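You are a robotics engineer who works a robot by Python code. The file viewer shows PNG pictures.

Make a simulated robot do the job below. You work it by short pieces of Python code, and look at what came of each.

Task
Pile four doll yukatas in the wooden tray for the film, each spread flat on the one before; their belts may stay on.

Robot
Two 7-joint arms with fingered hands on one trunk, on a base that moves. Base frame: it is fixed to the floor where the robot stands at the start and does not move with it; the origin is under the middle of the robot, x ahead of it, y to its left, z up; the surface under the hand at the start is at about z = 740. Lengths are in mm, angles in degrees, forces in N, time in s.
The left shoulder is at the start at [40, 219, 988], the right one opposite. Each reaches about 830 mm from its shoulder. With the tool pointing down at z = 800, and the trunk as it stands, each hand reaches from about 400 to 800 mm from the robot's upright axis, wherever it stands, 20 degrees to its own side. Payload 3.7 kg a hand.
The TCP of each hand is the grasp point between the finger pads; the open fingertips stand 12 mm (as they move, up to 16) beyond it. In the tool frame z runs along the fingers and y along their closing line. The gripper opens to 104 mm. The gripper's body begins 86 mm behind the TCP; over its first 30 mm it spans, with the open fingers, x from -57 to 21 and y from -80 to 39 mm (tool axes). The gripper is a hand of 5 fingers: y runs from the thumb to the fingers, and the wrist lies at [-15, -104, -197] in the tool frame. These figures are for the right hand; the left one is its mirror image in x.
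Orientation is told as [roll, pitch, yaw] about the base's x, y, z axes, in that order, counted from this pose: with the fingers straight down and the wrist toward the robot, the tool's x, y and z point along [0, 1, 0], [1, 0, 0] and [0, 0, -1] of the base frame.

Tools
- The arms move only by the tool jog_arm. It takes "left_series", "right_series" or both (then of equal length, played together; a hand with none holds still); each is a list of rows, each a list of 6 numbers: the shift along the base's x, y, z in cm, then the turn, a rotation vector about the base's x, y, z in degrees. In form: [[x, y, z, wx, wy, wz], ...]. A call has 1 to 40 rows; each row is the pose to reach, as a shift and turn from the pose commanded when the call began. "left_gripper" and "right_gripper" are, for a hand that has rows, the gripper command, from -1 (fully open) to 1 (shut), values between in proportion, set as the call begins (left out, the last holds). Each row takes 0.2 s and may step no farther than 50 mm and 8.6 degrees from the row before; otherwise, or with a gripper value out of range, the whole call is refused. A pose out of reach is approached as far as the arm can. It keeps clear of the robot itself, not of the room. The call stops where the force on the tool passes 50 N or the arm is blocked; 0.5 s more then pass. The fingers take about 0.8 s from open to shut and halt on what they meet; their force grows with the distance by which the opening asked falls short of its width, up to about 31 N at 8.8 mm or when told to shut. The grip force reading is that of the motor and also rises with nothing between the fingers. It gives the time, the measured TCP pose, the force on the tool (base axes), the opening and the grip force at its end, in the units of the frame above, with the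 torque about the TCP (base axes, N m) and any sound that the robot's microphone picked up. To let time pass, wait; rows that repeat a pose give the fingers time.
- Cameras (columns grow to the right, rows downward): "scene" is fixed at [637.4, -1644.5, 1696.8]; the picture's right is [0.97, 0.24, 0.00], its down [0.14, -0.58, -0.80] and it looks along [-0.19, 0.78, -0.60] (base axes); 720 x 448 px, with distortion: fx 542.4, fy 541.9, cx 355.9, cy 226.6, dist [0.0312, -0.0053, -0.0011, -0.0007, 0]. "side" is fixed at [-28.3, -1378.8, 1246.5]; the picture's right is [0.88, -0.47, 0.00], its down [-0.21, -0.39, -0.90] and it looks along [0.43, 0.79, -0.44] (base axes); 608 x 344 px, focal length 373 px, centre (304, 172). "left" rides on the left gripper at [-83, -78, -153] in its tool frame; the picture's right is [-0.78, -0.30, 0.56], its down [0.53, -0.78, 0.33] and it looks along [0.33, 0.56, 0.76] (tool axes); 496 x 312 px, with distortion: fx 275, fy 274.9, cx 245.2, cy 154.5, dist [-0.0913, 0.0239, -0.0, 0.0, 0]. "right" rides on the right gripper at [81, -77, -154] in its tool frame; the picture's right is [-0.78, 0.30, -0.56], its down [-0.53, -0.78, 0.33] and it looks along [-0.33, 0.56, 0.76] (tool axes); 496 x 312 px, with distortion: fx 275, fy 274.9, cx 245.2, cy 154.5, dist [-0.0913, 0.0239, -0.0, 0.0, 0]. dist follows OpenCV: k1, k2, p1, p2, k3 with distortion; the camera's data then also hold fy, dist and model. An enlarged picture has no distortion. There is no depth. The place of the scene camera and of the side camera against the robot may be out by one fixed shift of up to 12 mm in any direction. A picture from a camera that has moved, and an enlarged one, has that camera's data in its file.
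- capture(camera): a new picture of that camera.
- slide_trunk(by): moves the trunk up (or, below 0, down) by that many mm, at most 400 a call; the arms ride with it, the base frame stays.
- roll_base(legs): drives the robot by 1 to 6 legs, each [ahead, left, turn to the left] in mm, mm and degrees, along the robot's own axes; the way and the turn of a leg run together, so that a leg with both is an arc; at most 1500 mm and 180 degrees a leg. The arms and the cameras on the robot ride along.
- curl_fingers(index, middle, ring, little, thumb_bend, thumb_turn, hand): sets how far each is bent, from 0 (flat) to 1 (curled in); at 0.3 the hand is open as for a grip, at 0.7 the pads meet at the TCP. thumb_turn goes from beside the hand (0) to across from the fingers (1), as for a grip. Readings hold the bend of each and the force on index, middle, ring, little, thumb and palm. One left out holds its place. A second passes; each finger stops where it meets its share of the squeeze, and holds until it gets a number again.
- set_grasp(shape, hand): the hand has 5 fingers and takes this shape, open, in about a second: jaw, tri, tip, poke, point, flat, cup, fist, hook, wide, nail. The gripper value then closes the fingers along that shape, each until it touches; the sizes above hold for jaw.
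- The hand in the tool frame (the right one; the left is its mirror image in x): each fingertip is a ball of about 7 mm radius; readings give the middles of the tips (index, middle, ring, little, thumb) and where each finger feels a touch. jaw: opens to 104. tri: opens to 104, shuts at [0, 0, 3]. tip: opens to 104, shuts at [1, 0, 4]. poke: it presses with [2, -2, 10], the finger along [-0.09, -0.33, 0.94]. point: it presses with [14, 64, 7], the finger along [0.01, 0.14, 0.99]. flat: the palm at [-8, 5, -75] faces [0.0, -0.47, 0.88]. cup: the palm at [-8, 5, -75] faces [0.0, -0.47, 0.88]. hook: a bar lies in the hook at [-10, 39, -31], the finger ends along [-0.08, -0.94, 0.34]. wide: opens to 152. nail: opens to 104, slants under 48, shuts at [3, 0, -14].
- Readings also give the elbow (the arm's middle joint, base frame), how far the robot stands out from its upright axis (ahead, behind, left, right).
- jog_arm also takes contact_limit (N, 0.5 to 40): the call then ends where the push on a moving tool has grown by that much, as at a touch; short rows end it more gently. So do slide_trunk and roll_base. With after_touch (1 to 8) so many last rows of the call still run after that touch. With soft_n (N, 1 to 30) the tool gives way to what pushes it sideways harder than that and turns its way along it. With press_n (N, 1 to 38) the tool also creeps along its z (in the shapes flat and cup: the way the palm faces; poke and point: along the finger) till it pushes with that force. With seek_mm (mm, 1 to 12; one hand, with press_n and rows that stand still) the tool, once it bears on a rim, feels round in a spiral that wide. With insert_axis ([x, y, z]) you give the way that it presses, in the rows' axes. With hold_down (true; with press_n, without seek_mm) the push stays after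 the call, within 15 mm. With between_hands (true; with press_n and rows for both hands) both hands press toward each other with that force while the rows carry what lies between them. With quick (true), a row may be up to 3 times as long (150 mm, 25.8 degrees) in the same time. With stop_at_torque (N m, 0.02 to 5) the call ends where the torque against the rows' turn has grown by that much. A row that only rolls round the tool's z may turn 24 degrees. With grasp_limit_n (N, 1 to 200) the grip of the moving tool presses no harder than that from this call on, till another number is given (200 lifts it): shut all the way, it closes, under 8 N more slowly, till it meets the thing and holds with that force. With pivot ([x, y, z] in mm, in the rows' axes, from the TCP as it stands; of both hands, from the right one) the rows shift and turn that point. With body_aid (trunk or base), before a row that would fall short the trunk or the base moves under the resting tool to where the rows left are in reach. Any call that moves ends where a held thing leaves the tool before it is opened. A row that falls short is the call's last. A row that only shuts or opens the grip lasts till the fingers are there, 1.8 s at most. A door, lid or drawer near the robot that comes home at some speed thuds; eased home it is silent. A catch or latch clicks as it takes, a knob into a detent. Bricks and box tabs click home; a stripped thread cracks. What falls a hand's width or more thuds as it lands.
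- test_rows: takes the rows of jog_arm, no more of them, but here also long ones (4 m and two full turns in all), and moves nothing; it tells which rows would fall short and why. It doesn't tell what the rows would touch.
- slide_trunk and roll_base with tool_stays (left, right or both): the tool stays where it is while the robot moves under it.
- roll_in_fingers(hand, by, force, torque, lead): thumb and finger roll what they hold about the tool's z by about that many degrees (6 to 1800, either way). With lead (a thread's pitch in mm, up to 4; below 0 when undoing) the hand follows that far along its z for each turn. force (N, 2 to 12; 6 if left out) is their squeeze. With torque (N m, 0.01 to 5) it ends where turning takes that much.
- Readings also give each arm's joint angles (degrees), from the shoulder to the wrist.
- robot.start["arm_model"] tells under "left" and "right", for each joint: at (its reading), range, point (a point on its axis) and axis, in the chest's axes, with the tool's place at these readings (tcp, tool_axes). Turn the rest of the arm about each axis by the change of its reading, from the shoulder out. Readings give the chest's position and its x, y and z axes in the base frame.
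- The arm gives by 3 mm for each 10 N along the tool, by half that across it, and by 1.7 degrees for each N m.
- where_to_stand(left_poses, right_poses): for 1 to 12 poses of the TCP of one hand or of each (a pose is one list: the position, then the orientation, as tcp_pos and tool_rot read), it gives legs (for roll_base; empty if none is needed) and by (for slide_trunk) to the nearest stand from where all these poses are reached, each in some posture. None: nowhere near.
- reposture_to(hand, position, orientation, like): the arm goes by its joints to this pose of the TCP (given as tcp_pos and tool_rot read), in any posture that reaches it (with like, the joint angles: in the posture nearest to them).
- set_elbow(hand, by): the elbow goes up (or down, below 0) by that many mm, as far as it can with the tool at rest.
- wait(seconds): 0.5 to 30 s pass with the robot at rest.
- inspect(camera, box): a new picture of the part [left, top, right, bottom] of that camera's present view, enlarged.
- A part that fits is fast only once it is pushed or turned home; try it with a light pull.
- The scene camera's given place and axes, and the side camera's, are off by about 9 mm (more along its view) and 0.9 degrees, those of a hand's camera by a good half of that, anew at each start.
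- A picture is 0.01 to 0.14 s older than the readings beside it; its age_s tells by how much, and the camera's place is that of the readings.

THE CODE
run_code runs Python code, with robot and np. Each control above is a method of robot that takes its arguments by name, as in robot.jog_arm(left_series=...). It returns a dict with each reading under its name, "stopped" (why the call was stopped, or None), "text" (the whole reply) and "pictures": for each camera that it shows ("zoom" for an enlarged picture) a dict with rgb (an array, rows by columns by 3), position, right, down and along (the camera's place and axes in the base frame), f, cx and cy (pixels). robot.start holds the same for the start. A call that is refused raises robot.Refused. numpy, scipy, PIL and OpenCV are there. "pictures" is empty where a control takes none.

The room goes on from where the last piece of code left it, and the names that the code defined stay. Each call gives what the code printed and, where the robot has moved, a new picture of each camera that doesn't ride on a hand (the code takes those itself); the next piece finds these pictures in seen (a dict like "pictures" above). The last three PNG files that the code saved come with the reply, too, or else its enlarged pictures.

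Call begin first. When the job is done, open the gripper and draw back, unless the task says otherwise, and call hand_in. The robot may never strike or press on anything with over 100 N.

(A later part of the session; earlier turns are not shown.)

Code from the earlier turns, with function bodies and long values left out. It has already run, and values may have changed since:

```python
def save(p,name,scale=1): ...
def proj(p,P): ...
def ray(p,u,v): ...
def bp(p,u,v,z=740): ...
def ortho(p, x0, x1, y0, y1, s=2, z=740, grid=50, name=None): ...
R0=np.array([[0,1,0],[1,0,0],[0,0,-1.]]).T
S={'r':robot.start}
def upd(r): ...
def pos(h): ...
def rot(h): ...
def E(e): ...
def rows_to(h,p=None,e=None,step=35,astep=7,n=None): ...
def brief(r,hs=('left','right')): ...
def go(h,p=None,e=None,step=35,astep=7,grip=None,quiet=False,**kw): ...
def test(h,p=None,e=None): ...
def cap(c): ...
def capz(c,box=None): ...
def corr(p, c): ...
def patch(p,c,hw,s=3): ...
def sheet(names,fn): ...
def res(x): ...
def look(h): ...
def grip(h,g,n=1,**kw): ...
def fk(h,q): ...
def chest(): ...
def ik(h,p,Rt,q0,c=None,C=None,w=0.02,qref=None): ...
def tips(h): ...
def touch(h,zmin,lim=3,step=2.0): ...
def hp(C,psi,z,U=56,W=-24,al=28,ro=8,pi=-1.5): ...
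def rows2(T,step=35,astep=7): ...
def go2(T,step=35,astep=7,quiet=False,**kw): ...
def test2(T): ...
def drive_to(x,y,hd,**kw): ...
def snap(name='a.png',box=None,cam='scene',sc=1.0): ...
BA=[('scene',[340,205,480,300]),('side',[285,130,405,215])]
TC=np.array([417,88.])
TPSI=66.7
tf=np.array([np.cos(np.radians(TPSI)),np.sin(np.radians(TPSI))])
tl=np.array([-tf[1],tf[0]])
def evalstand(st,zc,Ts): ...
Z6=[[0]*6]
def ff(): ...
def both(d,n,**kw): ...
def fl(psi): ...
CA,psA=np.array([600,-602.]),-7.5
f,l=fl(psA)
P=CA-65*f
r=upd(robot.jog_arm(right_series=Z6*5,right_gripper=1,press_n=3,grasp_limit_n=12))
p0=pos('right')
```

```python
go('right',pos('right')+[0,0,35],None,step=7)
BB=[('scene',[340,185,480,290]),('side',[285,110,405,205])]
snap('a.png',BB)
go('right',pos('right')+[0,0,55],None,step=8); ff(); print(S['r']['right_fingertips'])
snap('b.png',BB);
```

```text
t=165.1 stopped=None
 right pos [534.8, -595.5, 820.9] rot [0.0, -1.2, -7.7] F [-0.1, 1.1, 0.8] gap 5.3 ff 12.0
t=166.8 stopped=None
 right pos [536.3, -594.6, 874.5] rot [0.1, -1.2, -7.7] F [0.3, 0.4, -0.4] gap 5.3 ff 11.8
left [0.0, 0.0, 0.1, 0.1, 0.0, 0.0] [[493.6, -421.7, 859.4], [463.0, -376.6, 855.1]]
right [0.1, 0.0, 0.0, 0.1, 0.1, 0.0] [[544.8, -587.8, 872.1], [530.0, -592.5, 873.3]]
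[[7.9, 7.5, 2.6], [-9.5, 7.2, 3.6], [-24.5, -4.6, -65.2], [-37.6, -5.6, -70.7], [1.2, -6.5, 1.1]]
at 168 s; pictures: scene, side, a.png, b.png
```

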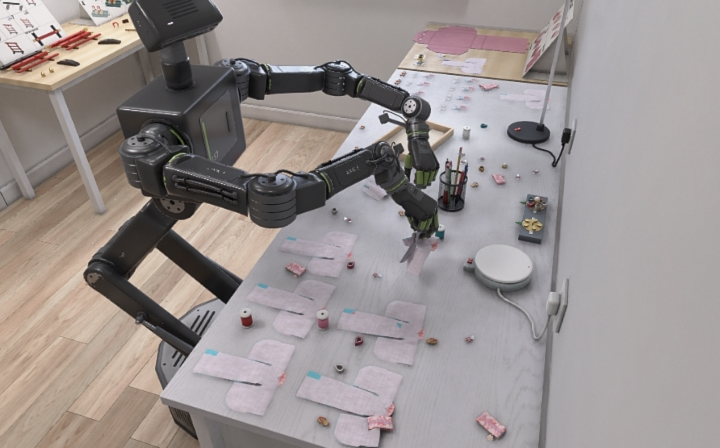

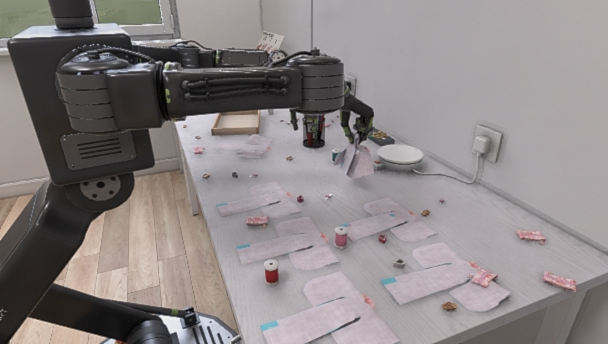

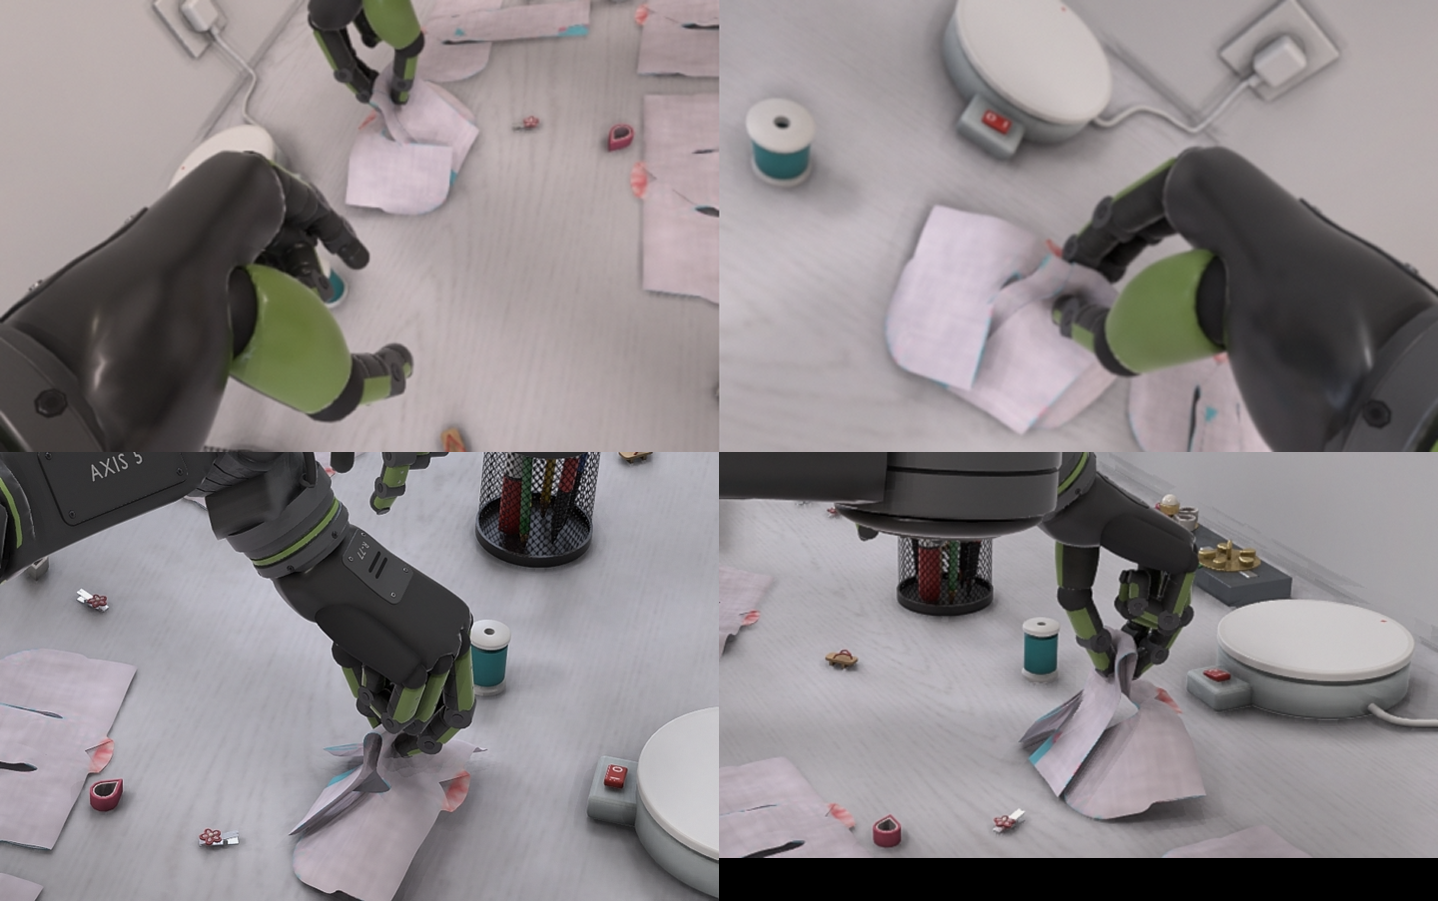

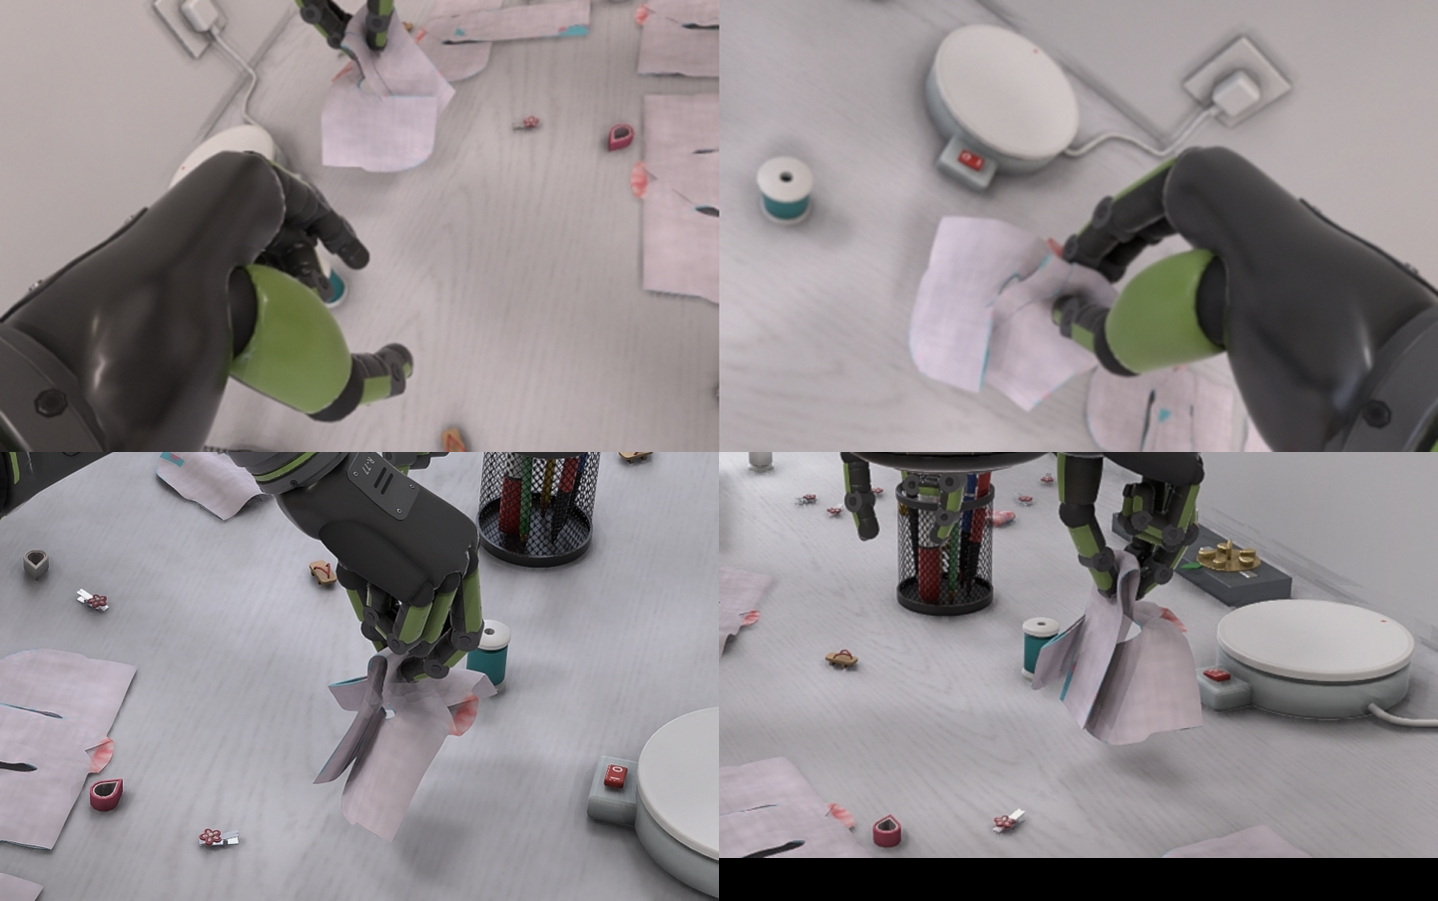

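```python
def TP(a,b=0): return TC+a*tf+b*tl
for st in [(-60,-100,20),(-60,-150,30),(-30,-100,25),(-60,-50,15)]:
    evalstand(st,1108,[{'right':([*TP(55),757],[0,-1,TPSI])},{'right':([*TP(-110),860],[0,-1,TPSI])},{'left':([400,400,900],[0,-10,-50])}])
go2({'left':([370,-280,950],[0,0,-10]),'right':([400,-600,920],[0,-1,5])},step=20)
drive_to(-120,-330,0.3)
print(S['r']['right_finger_gap'])
```

```text
(-60, -100, 20) 1108 r e0 m38 j4=77 el[358, -247, 1021] | r e0 m24 j4=120 el[348, -411, 1078] | l e0 m34 j4=48 el[56, 397, 1048]
(-60, -150, 30) 1108 r e0 m44 j4=78 el[386, -251, 1022] | r e0 m21 j4=123 el[390, -407, 1077] | l e19 m6 j4=8 el[93, 288, 1092]
(-30, -100, 25) 1108 r e0 m46 j4=89 el[405, -253, 1017] | r e0 m14 j4=130 el[390, -407, 1075] | l e0 m34 j4=51 el[56, 398, 1045]
(-60, -50, 15) 1108 r e0 m40 j4=81 el[344, -244, 1021] | r e0 m23 j4=121 el[312, -409, 1081] | l e0 m44 j4=70 el[35, 467, 1047]
t=170.7 stopped=None
 left pos [371.6, -280.3, 950.7] rot [0.1, 0.1, -10.0] F [-0.1, 0.2, 0.9] gap 42.3 ff 0.1
 right pos [398.8, -601.5, 921.3] rot [-0.1, -0.6, 4.9] F [-0.6, 0.3, 0.9] gap 5.1 ff 12.1
t=173.2 stopped=None
 left pos [327.0, -58.8, 949.6] rot [0.1, 0.1, -10.0] F [-0.4, 1.4, -0.2] gap 42.3 ff 0.1
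 right pos [354.6, -379.4, 920.5] rot [-0.2, -0.6, 5.0] F [0.0, -0.4, -0.1] gap 5.1 ff 12.0
[-127.1, -334.0, 0.1]
5.1
at 173 s; pictures: scene, side
```

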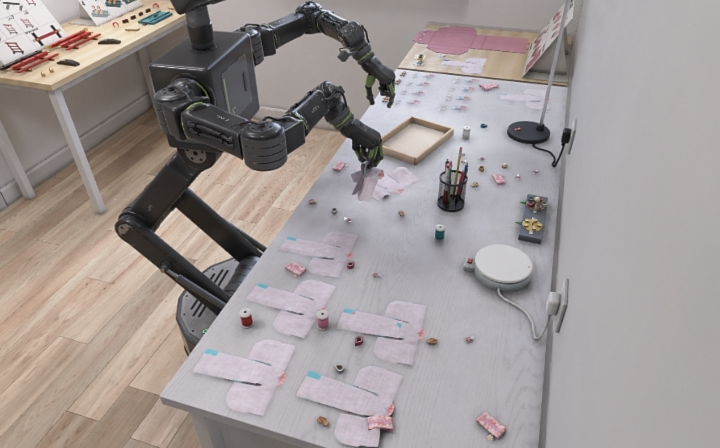

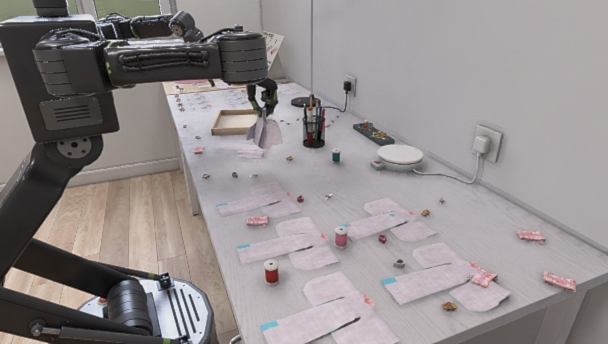

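```python
drive_to(-90,-60,15)
def camsee(h,tcp,e):
    M=E(e).as_matrix()@R0; sg=-1 if h=='left' else 1
    c=np.array(tcp)+M@np.array([82*sg,-77.5,-153.5]); d=M@np.array([0.05*sg,0.57,0.92]); 
    return np.round(c), np.round(c+d*(760-c[2])/d[2])
print(camsee('left',[400,370,900],[0,-10,-55]),camsee('left',[370,340,860],[-10,-15,-55]))
print(test2({'left':([380,360,880],[-10,-15,-55]),'right':([*TP(-90),880],[0,-1,TPSI])}))
```

```text
t=177.2 stopped=None
 left pos [275.2, 325.5, 951.1] rot [0.3, 0.1, 5.5] F [-1.0, 0.5, -0.7] gap 42.3 ff 0.1
 right pos [386.5, 23.1, 921.1] rot [-0.1, -0.7, 20.3] F [-0.6, -0.2, -0.6] gap 5.1 ff 12.1
[-89.6, -55.5, 15.9]
(array([ 274.,  407., 1038.]), array([402., 194., 760.])) (array([ 258.,  405., 1000.]), array([351., 152., 760.]))
every row is in reach
left fingertips at the last pose, as now bent (base frame): [[395.0, 336.0, 883.0], [385.0, 380.0, 922.0], [397.0, 395.0, 927.0], [405.0, 403.0, 930.0], [364.0, 381.0, 869.0]]
right fingertips at the last pose, as now bent (base frame): [[376.0, 15.0, 877.0], [392.0, 7.0, 877.0], [401.0, -10.0, 945.0], [412.0, -16.0, 949.0], [377.0, -1.0, 878.0]]
at 178 s; pictures: scene, side
```

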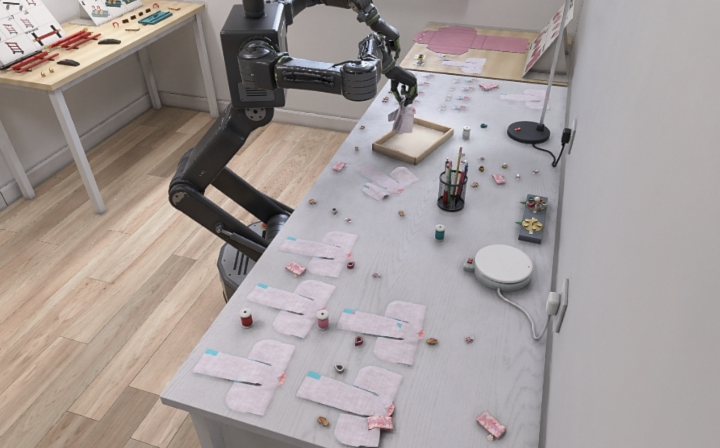

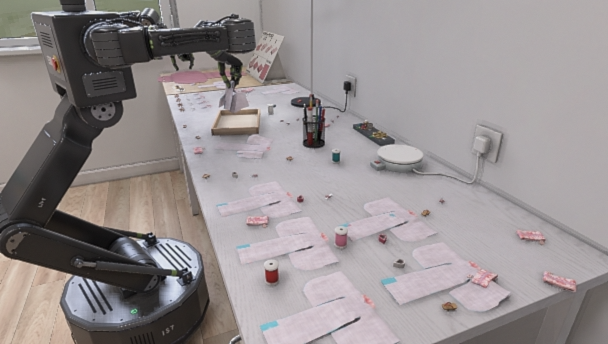

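```python
LV=([400,310,860],[-10,-10,-55])
go2({'left':LV,'right':([*TP(-100),870],[0,-1,TPSI])},step=20,astep=5)
print(S['r']['right_elbow'],S['r']['right_joint angles'])
BT=[('scene',[350,85,470,185]),('side',[192,85,282,160])]
a,b=snap('a.png',BT)
```

```text
t=181.2 stopped=None
 left pos [400.2, 309.9, 860.6] rot [-10.3, -10.0, -55.1] F [-0.1, 0.2, -0.4] gap 42.3 ff 0.0
 right pos [377.3, -5.6, 869.3] rot [0.2, -0.9, 66.4] F [-0.7, 0.4, -0.3] gap 5.3 ff 12.3
[292.3, -397.1, 1107.7] [87.5, 45.3, -97.7, 112.7, 70.2, -46.0, 23.8]
at 183 s; pictures: scene, side, a.png
```

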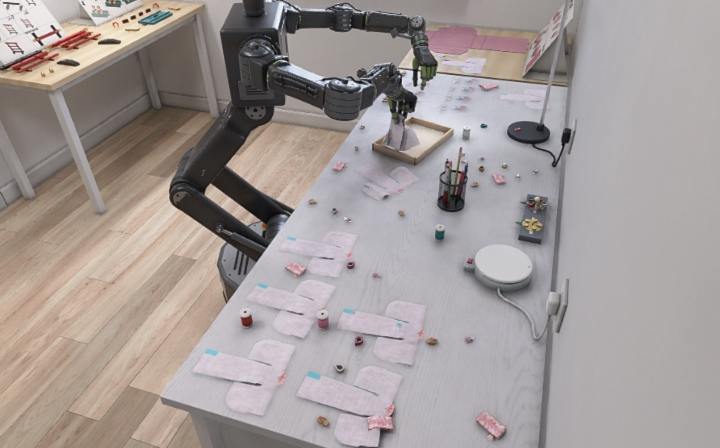

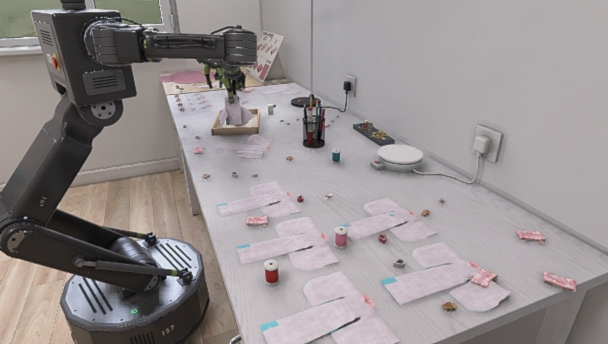

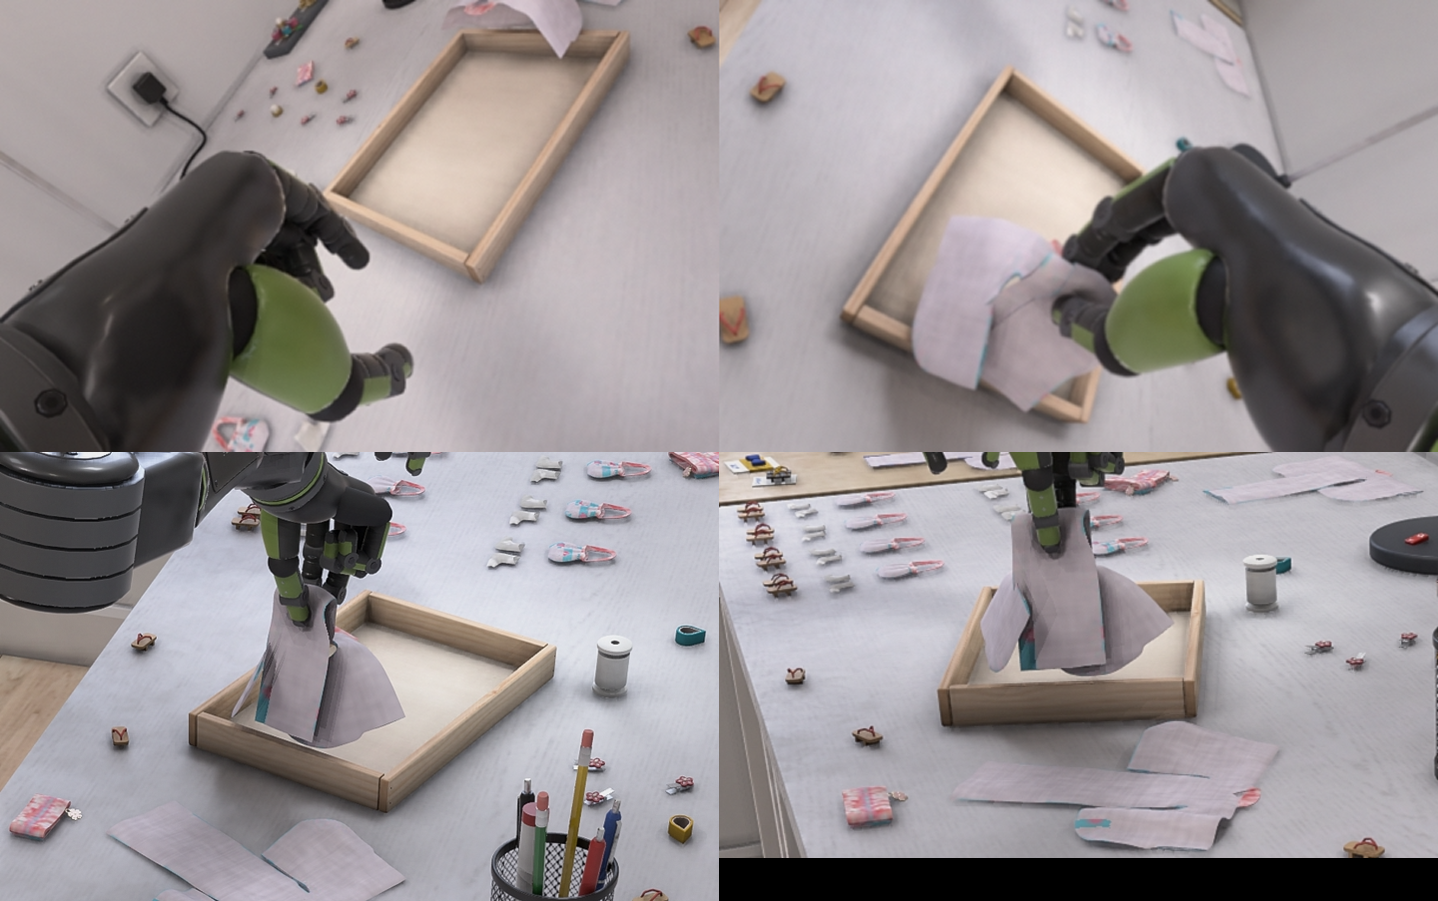

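```python
LV=([400,290,870],[-10,-22,-60])
go2({'left':LV,'right':([*TP(-112),866],[0,-1,TPSI])},step=10,astep=4)
go('right',[*TP(-106),830],[0,-1,TPSI],step=5)
a,b=snap('a.png',BT)
go('right',[*TP(-102),805],[0,-1,TPSI],step=5)
a,b=snap('b.png',BT)
```

```text
t=184.6 stopped=None
 left pos [400.1, 289.7, 868.3] rot [-9.6, -22.1, -59.8] F [-0.2, -1.0, -1.1] gap 42.3 ff 0.1
 right pos [372.3, -12.7, 865.1] rot [-0.3, -1.2, 66.7] F [-0.3, 0.6, 0.1] gap 5.3 ff 11.6
t=186.7 stopped=None
 right pos [374.9, -10.4, 831.4] rot [0.3, -0.9, 66.8] F [-0.3, -0.6, 0.0] gap 5.3 ff 12.2
t=188.3 stopped=None
 right pos [377.3, -7.1, 805.5] rot [-0.1, -1.0, 67.0] F [-0.1, 0.0, 0.8] gap 5.3 ff 12.2
at 190 s; pictures: scene, side, a.png, b.png
```

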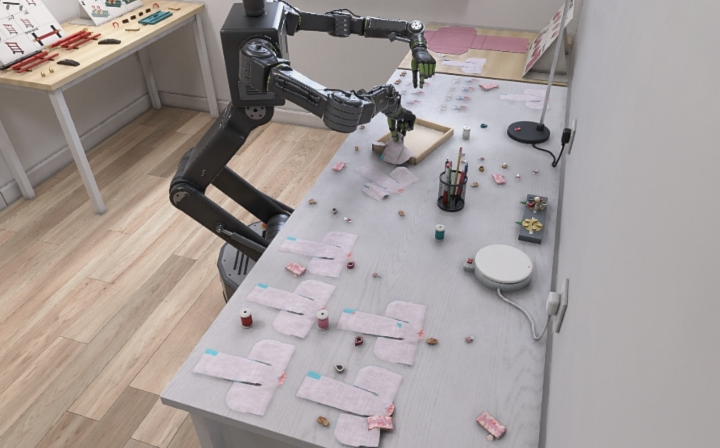

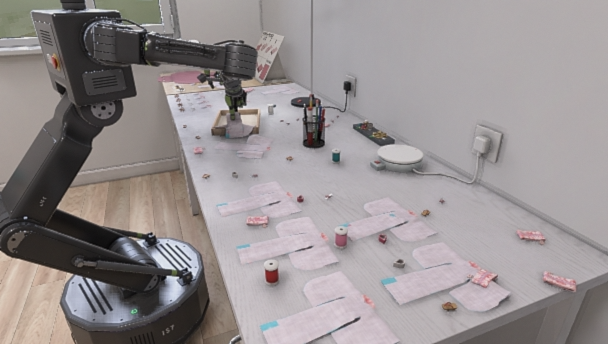

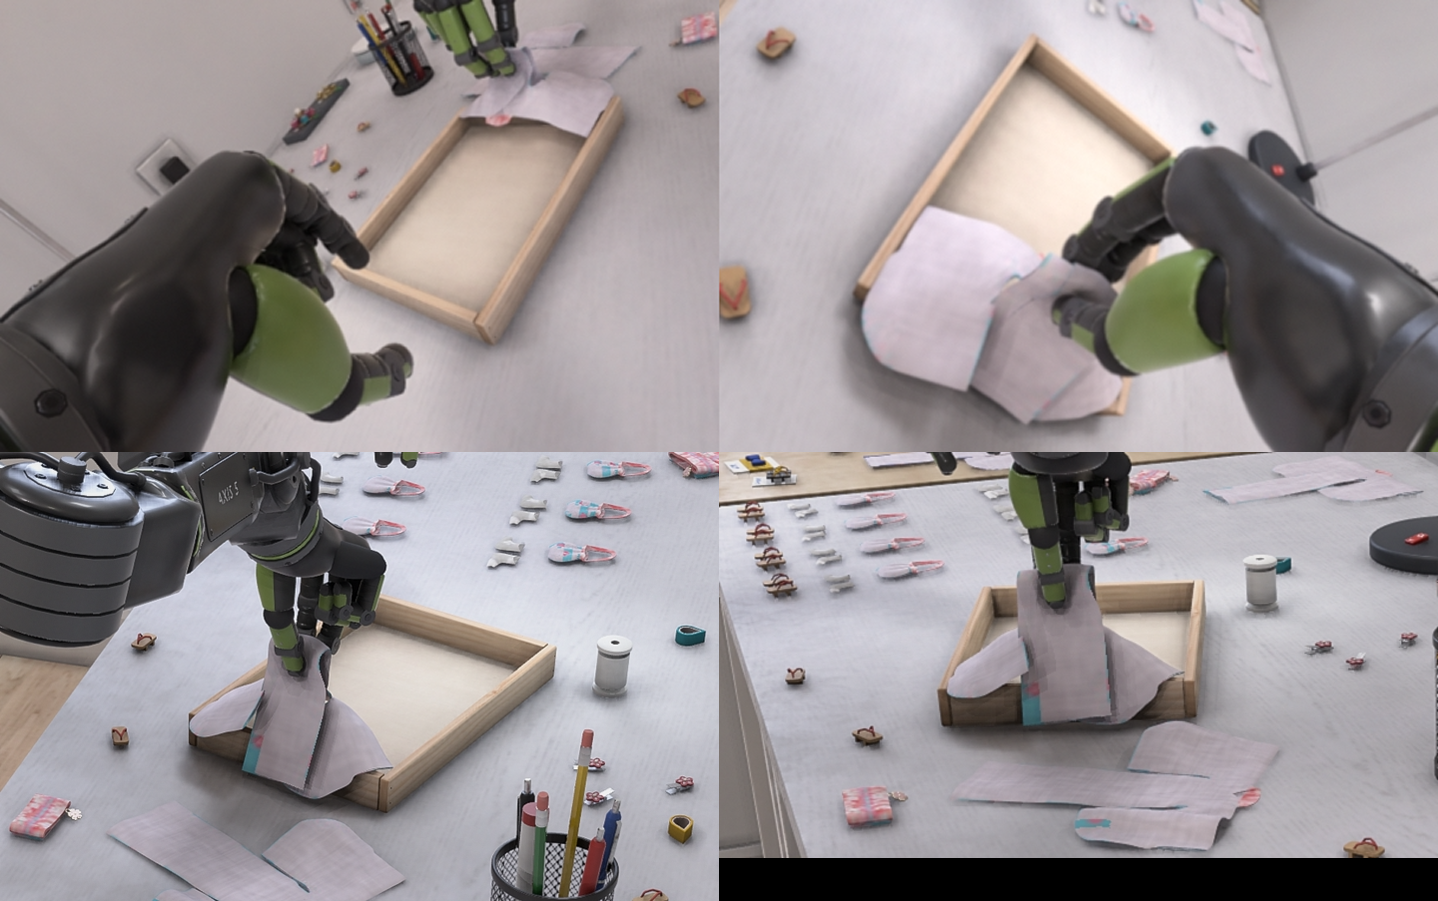

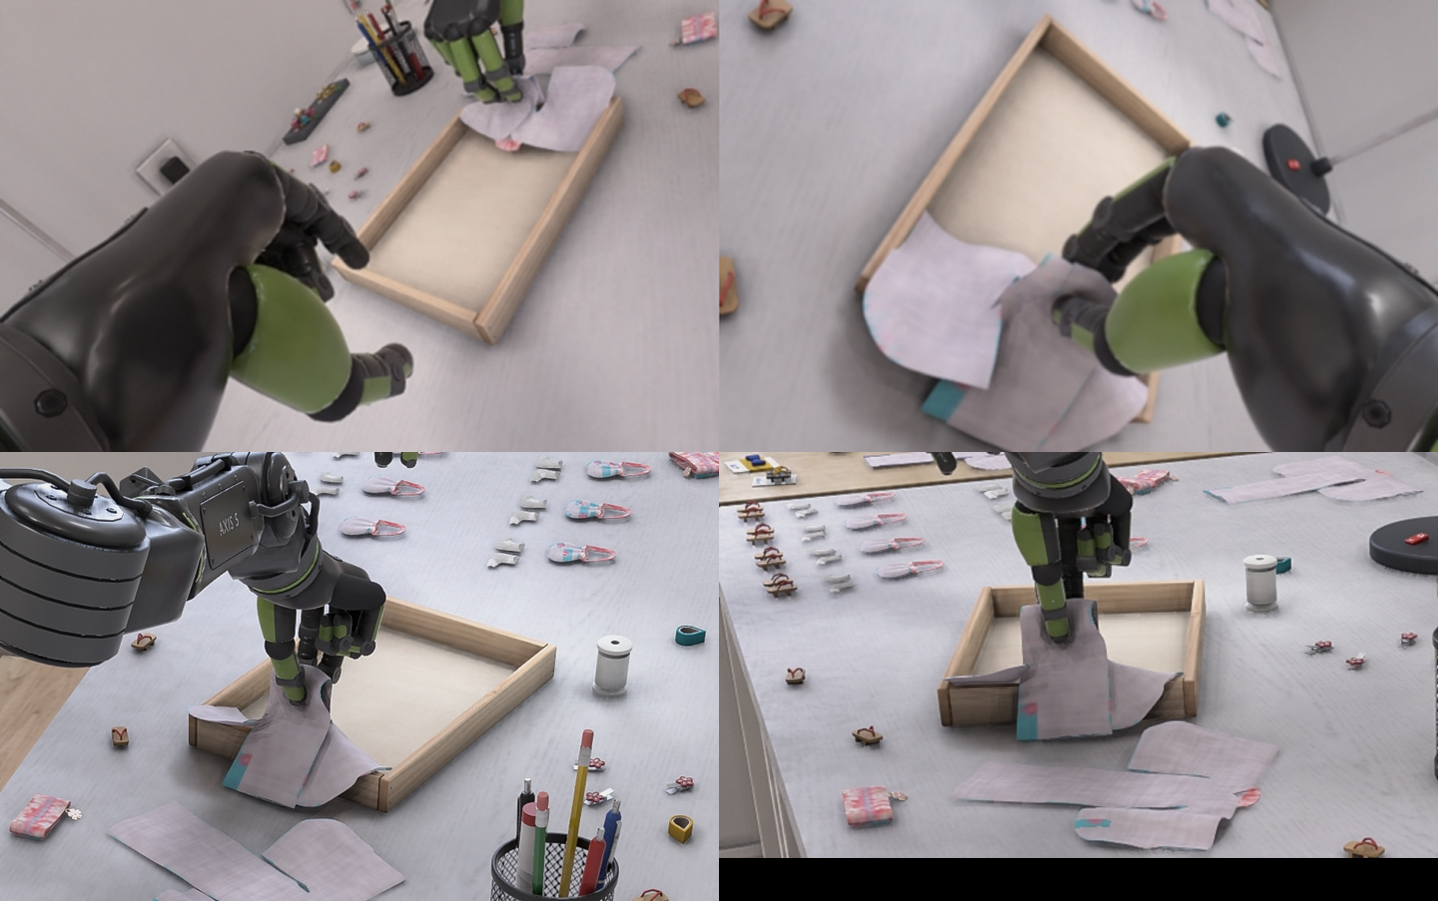

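```python
go('right',[*TP(-65),793],[0,-1,TPSI],step=5)
a,b=snap('a.png',BT)
go('right',[*TP(-20),780],[0,-1,TPSI],step=5)
a,b=snap('b.png',BT)
```

```text
t=195.6 stopped=None
 right pos [390.9, 30.1, 791.5] rot [-0.1, -1.0, 66.7] F [0.4, 0.4, 0.2] gap 5.3 ff 12.0
t=198.1 stopped=None
 right pos [410.2, 69.1, 779.2] rot [-0.1, -1.0, 66.7] F [0.2, 0.3, -0.6] gap 5.3 ff 12.3
at 198 s; pictures: scene, side, a.png, b.png
```

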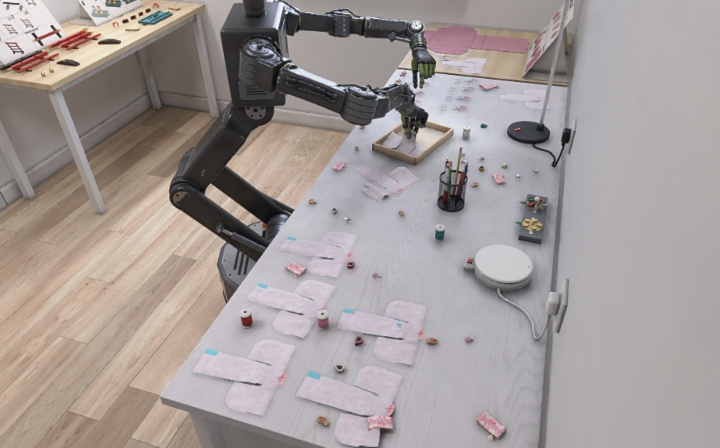

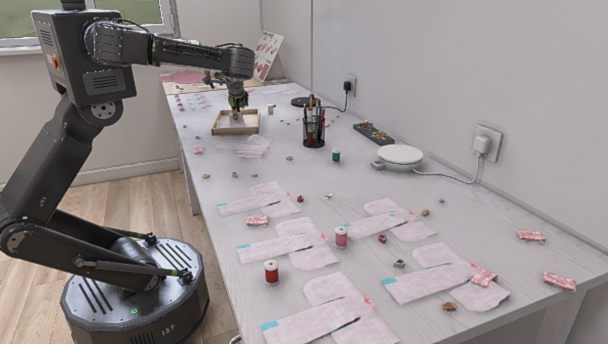

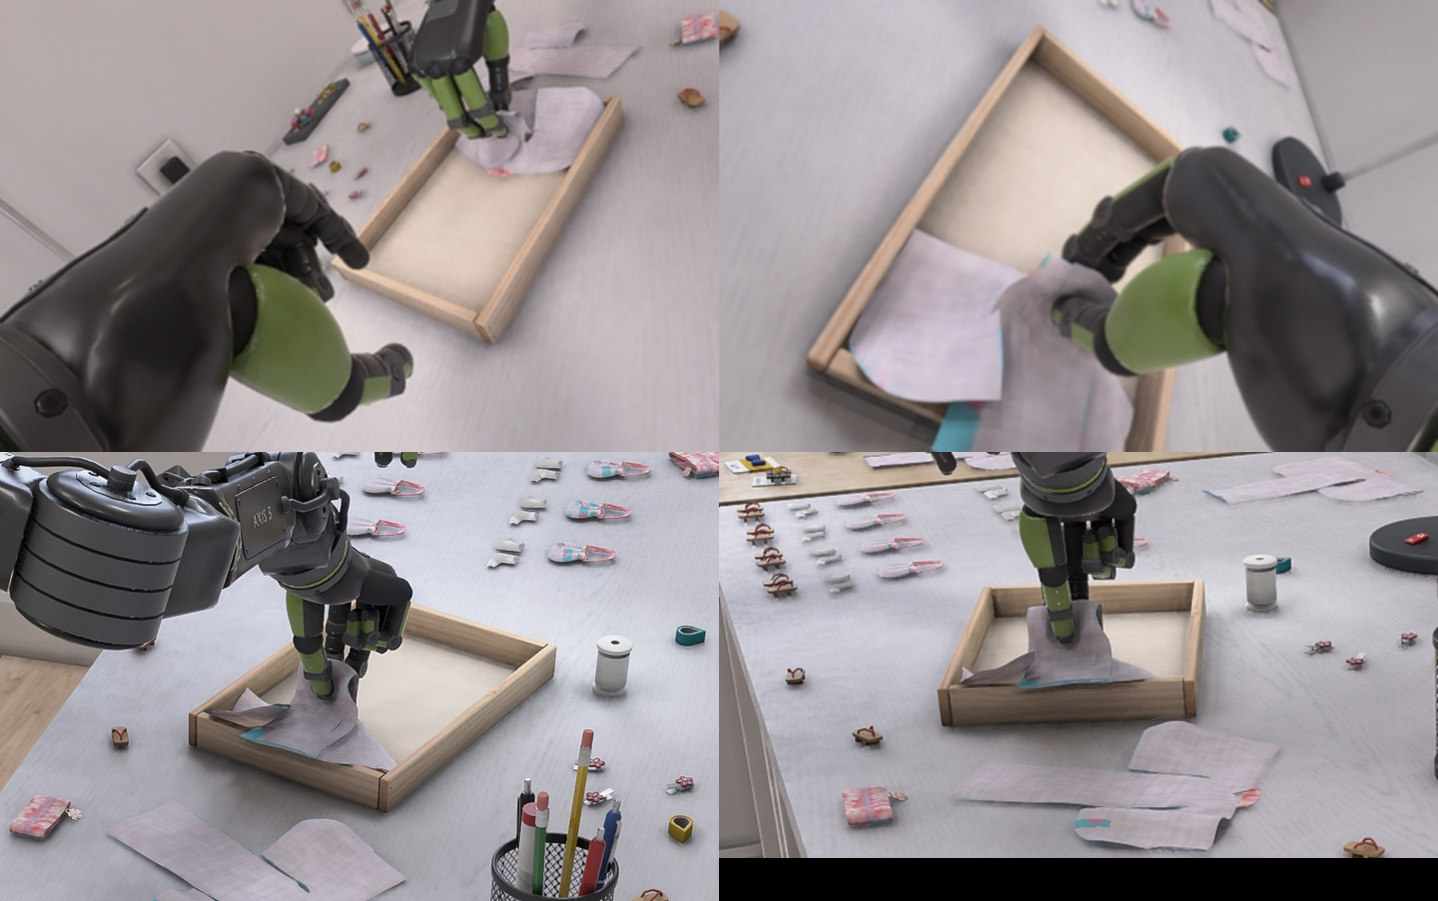

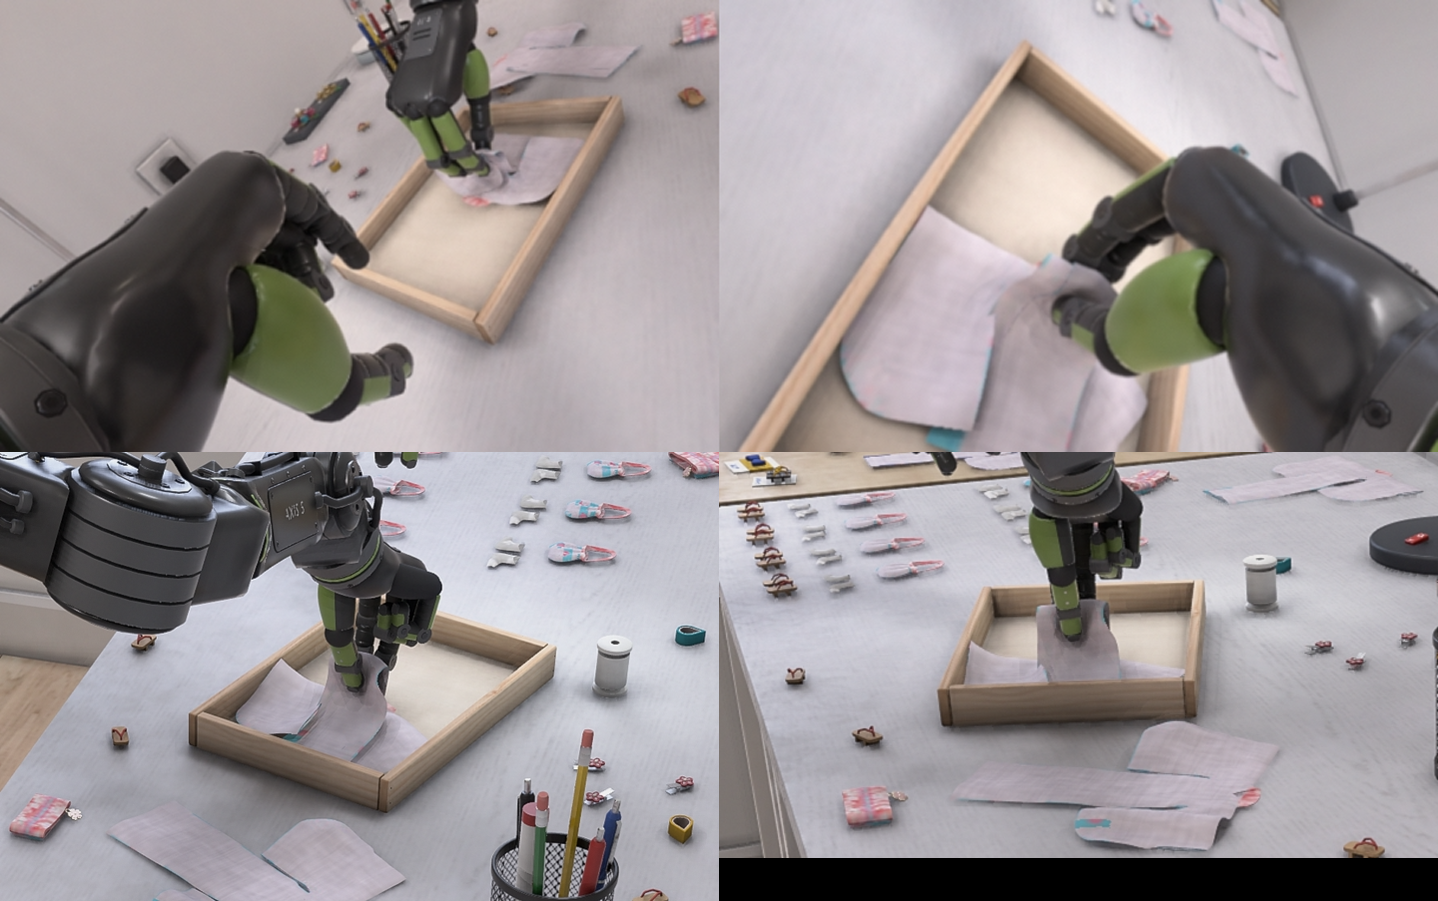

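```python
go2({'left':([420,340,900],[-10,-12,-60]),'right':([*TP(58),770],[0,-1,TPSI])},step=6,astep=3)
a,b=snap('a.png',BT)
r=touch('right',752,lim=2,step=1.5)
a,b=snap('b.png',BT)
```

```text
t=201.8 stopped=None
 left pos [420.9, 339.1, 900.4] rot [-9.8, -12.0, -60.2] F [0.5, -0.7, 0.0] gap 42.3 ff 0.0
 right pos [438.6, 141.4, 770.9] rot [-0.1, -1.0, 66.7] F [0.3, 0.2, -0.5] gap 5.3 ff 11.8
t=204.5 stopped=stopped in row 8 (right hand): the force on the tool changed by as much as was asked; the commanded pose now lies on the row's line, as far along as the tool got
 right pos [439.2, 142.7, 764.5] rot [-0.1, -1.0, 66.7] F [-0.4, -0.1, 1.5] gap 5.3 ff 12.0
[0.1, 0.0, 0.0, 0.1, 0.0, 0.0] [[434.9, 152.8, 762.0], [435.5, 137.2, 763.3]]
at 205 s; pictures: scene, side, a.png, b.png
```

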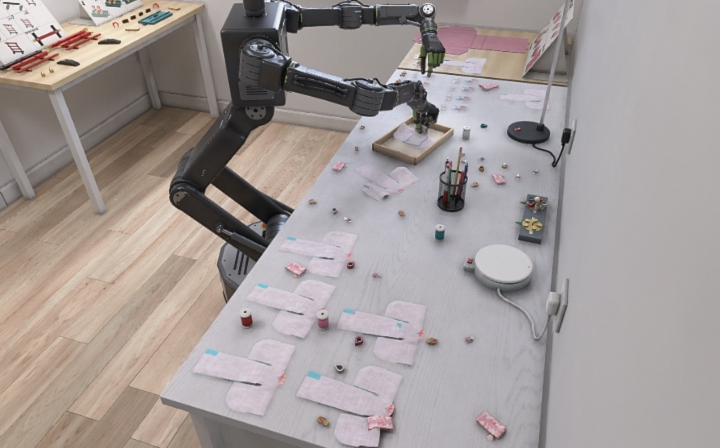

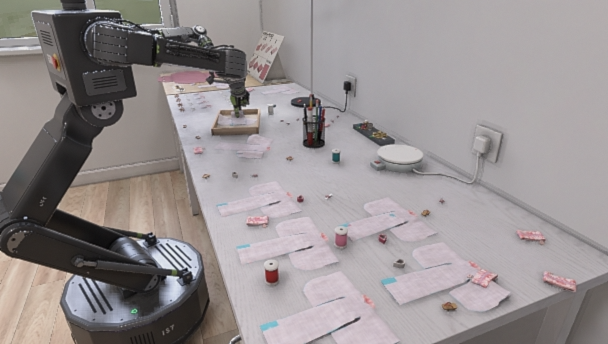

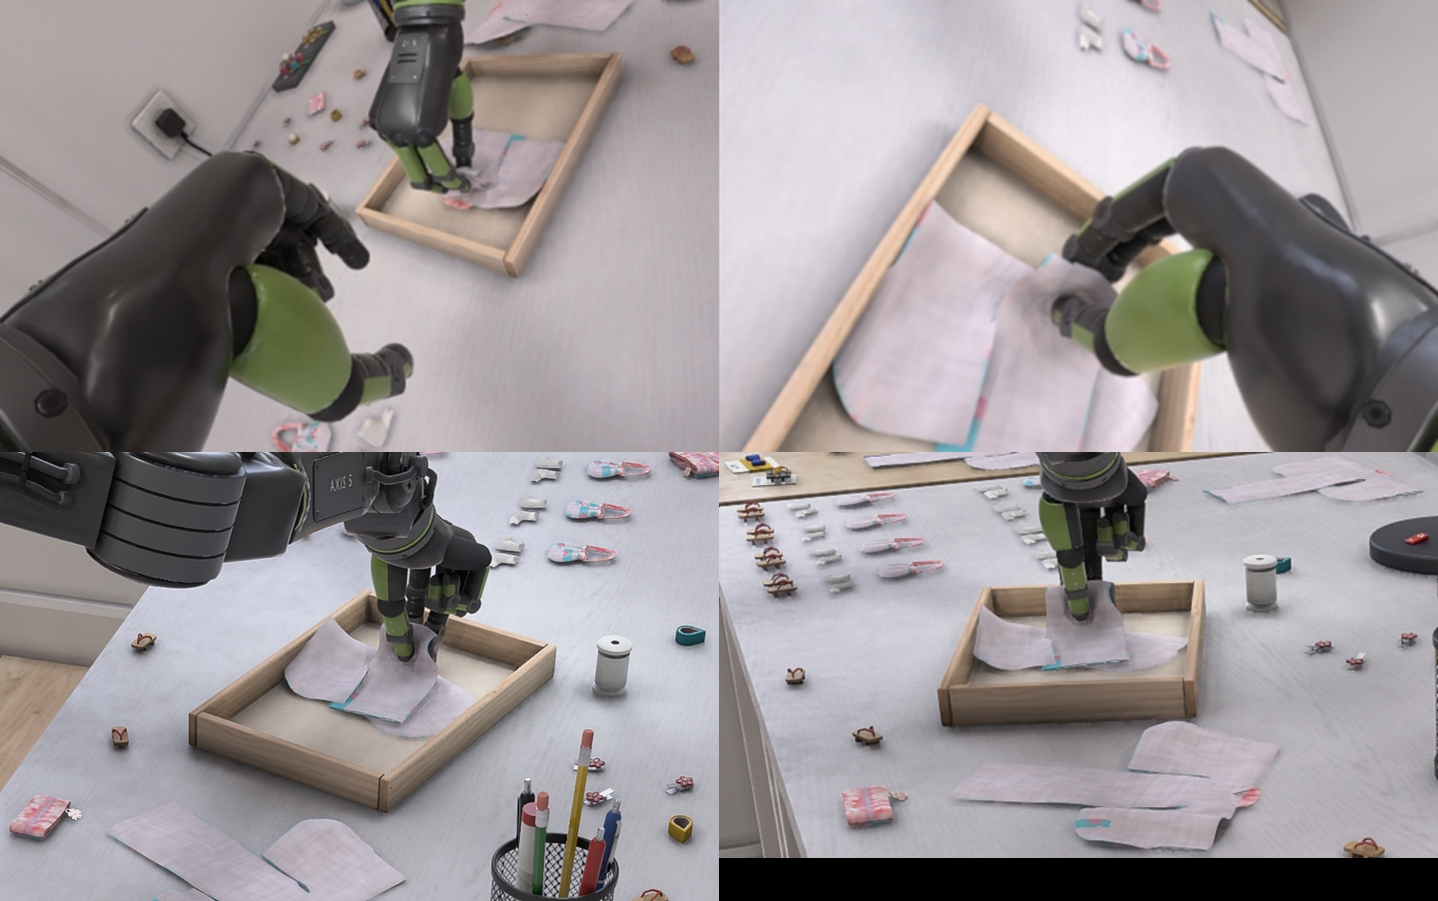

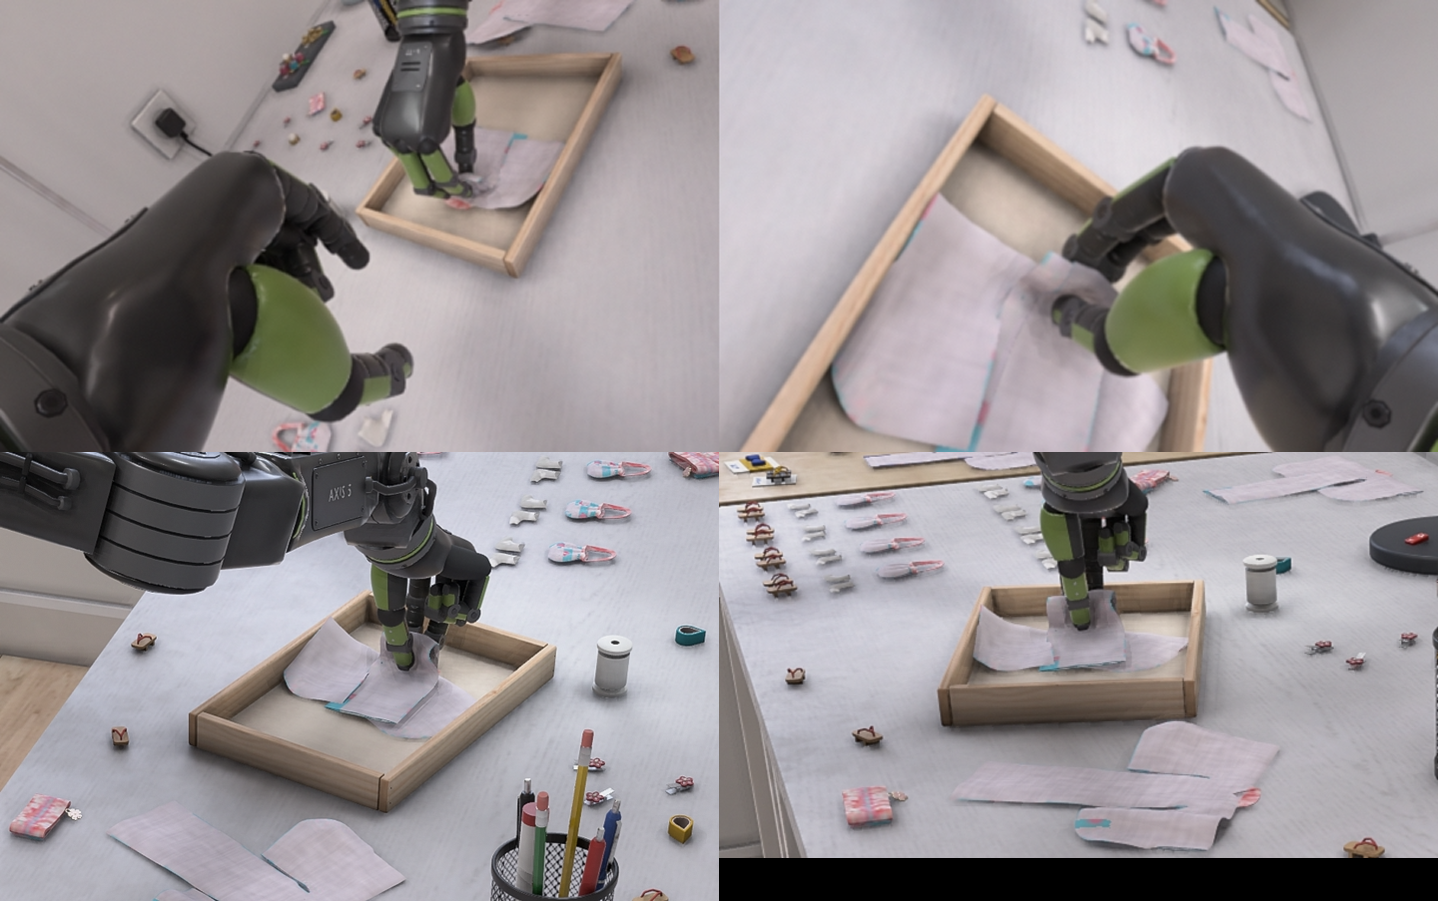

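```python
r=upd(robot.jog_arm(right_series=[[0,0,0.1,0,0,0],[0,0,0.2,0,0,0],[0,0,0.3,0,0,0],[0,0,0.3,0,0,0]],right_gripper=0.3)); brief(r,('right',)); ff()
a,b=snap('a.png',BT)
go('right',pos('right')+[0,0,50],None,step=7)
a,b=snap('b.png',BT)
```

```text
t=205.7 stopped=None
 right pos [439.1, 143.2, 765.0] rot [-0.1, -1.0, 66.7] F [0.1, -0.3, -0.1] gap 36.8 ff 0.1
left [0.0, 0.1, 0.1, 0.1, 0.1, 0.1] [[433.3, 316.2, 902.3], [406.9, 362.9, 891.5]]
right [0.0, 0.0, 0.1, 0.0, 0.0, 0.0] [[440.7, 169.7, 762.9], [428.3, 118.8, 761.1]]
t=207.8 stopped=None
 right pos [439.2, 142.9, 816.3] rot [-0.1, -1.1, 66.8] F [-0.4, 0.1, -0.4] gap 36.4 ff 0.1
at 208 s; pictures: scene, side, a.png, b.png
```

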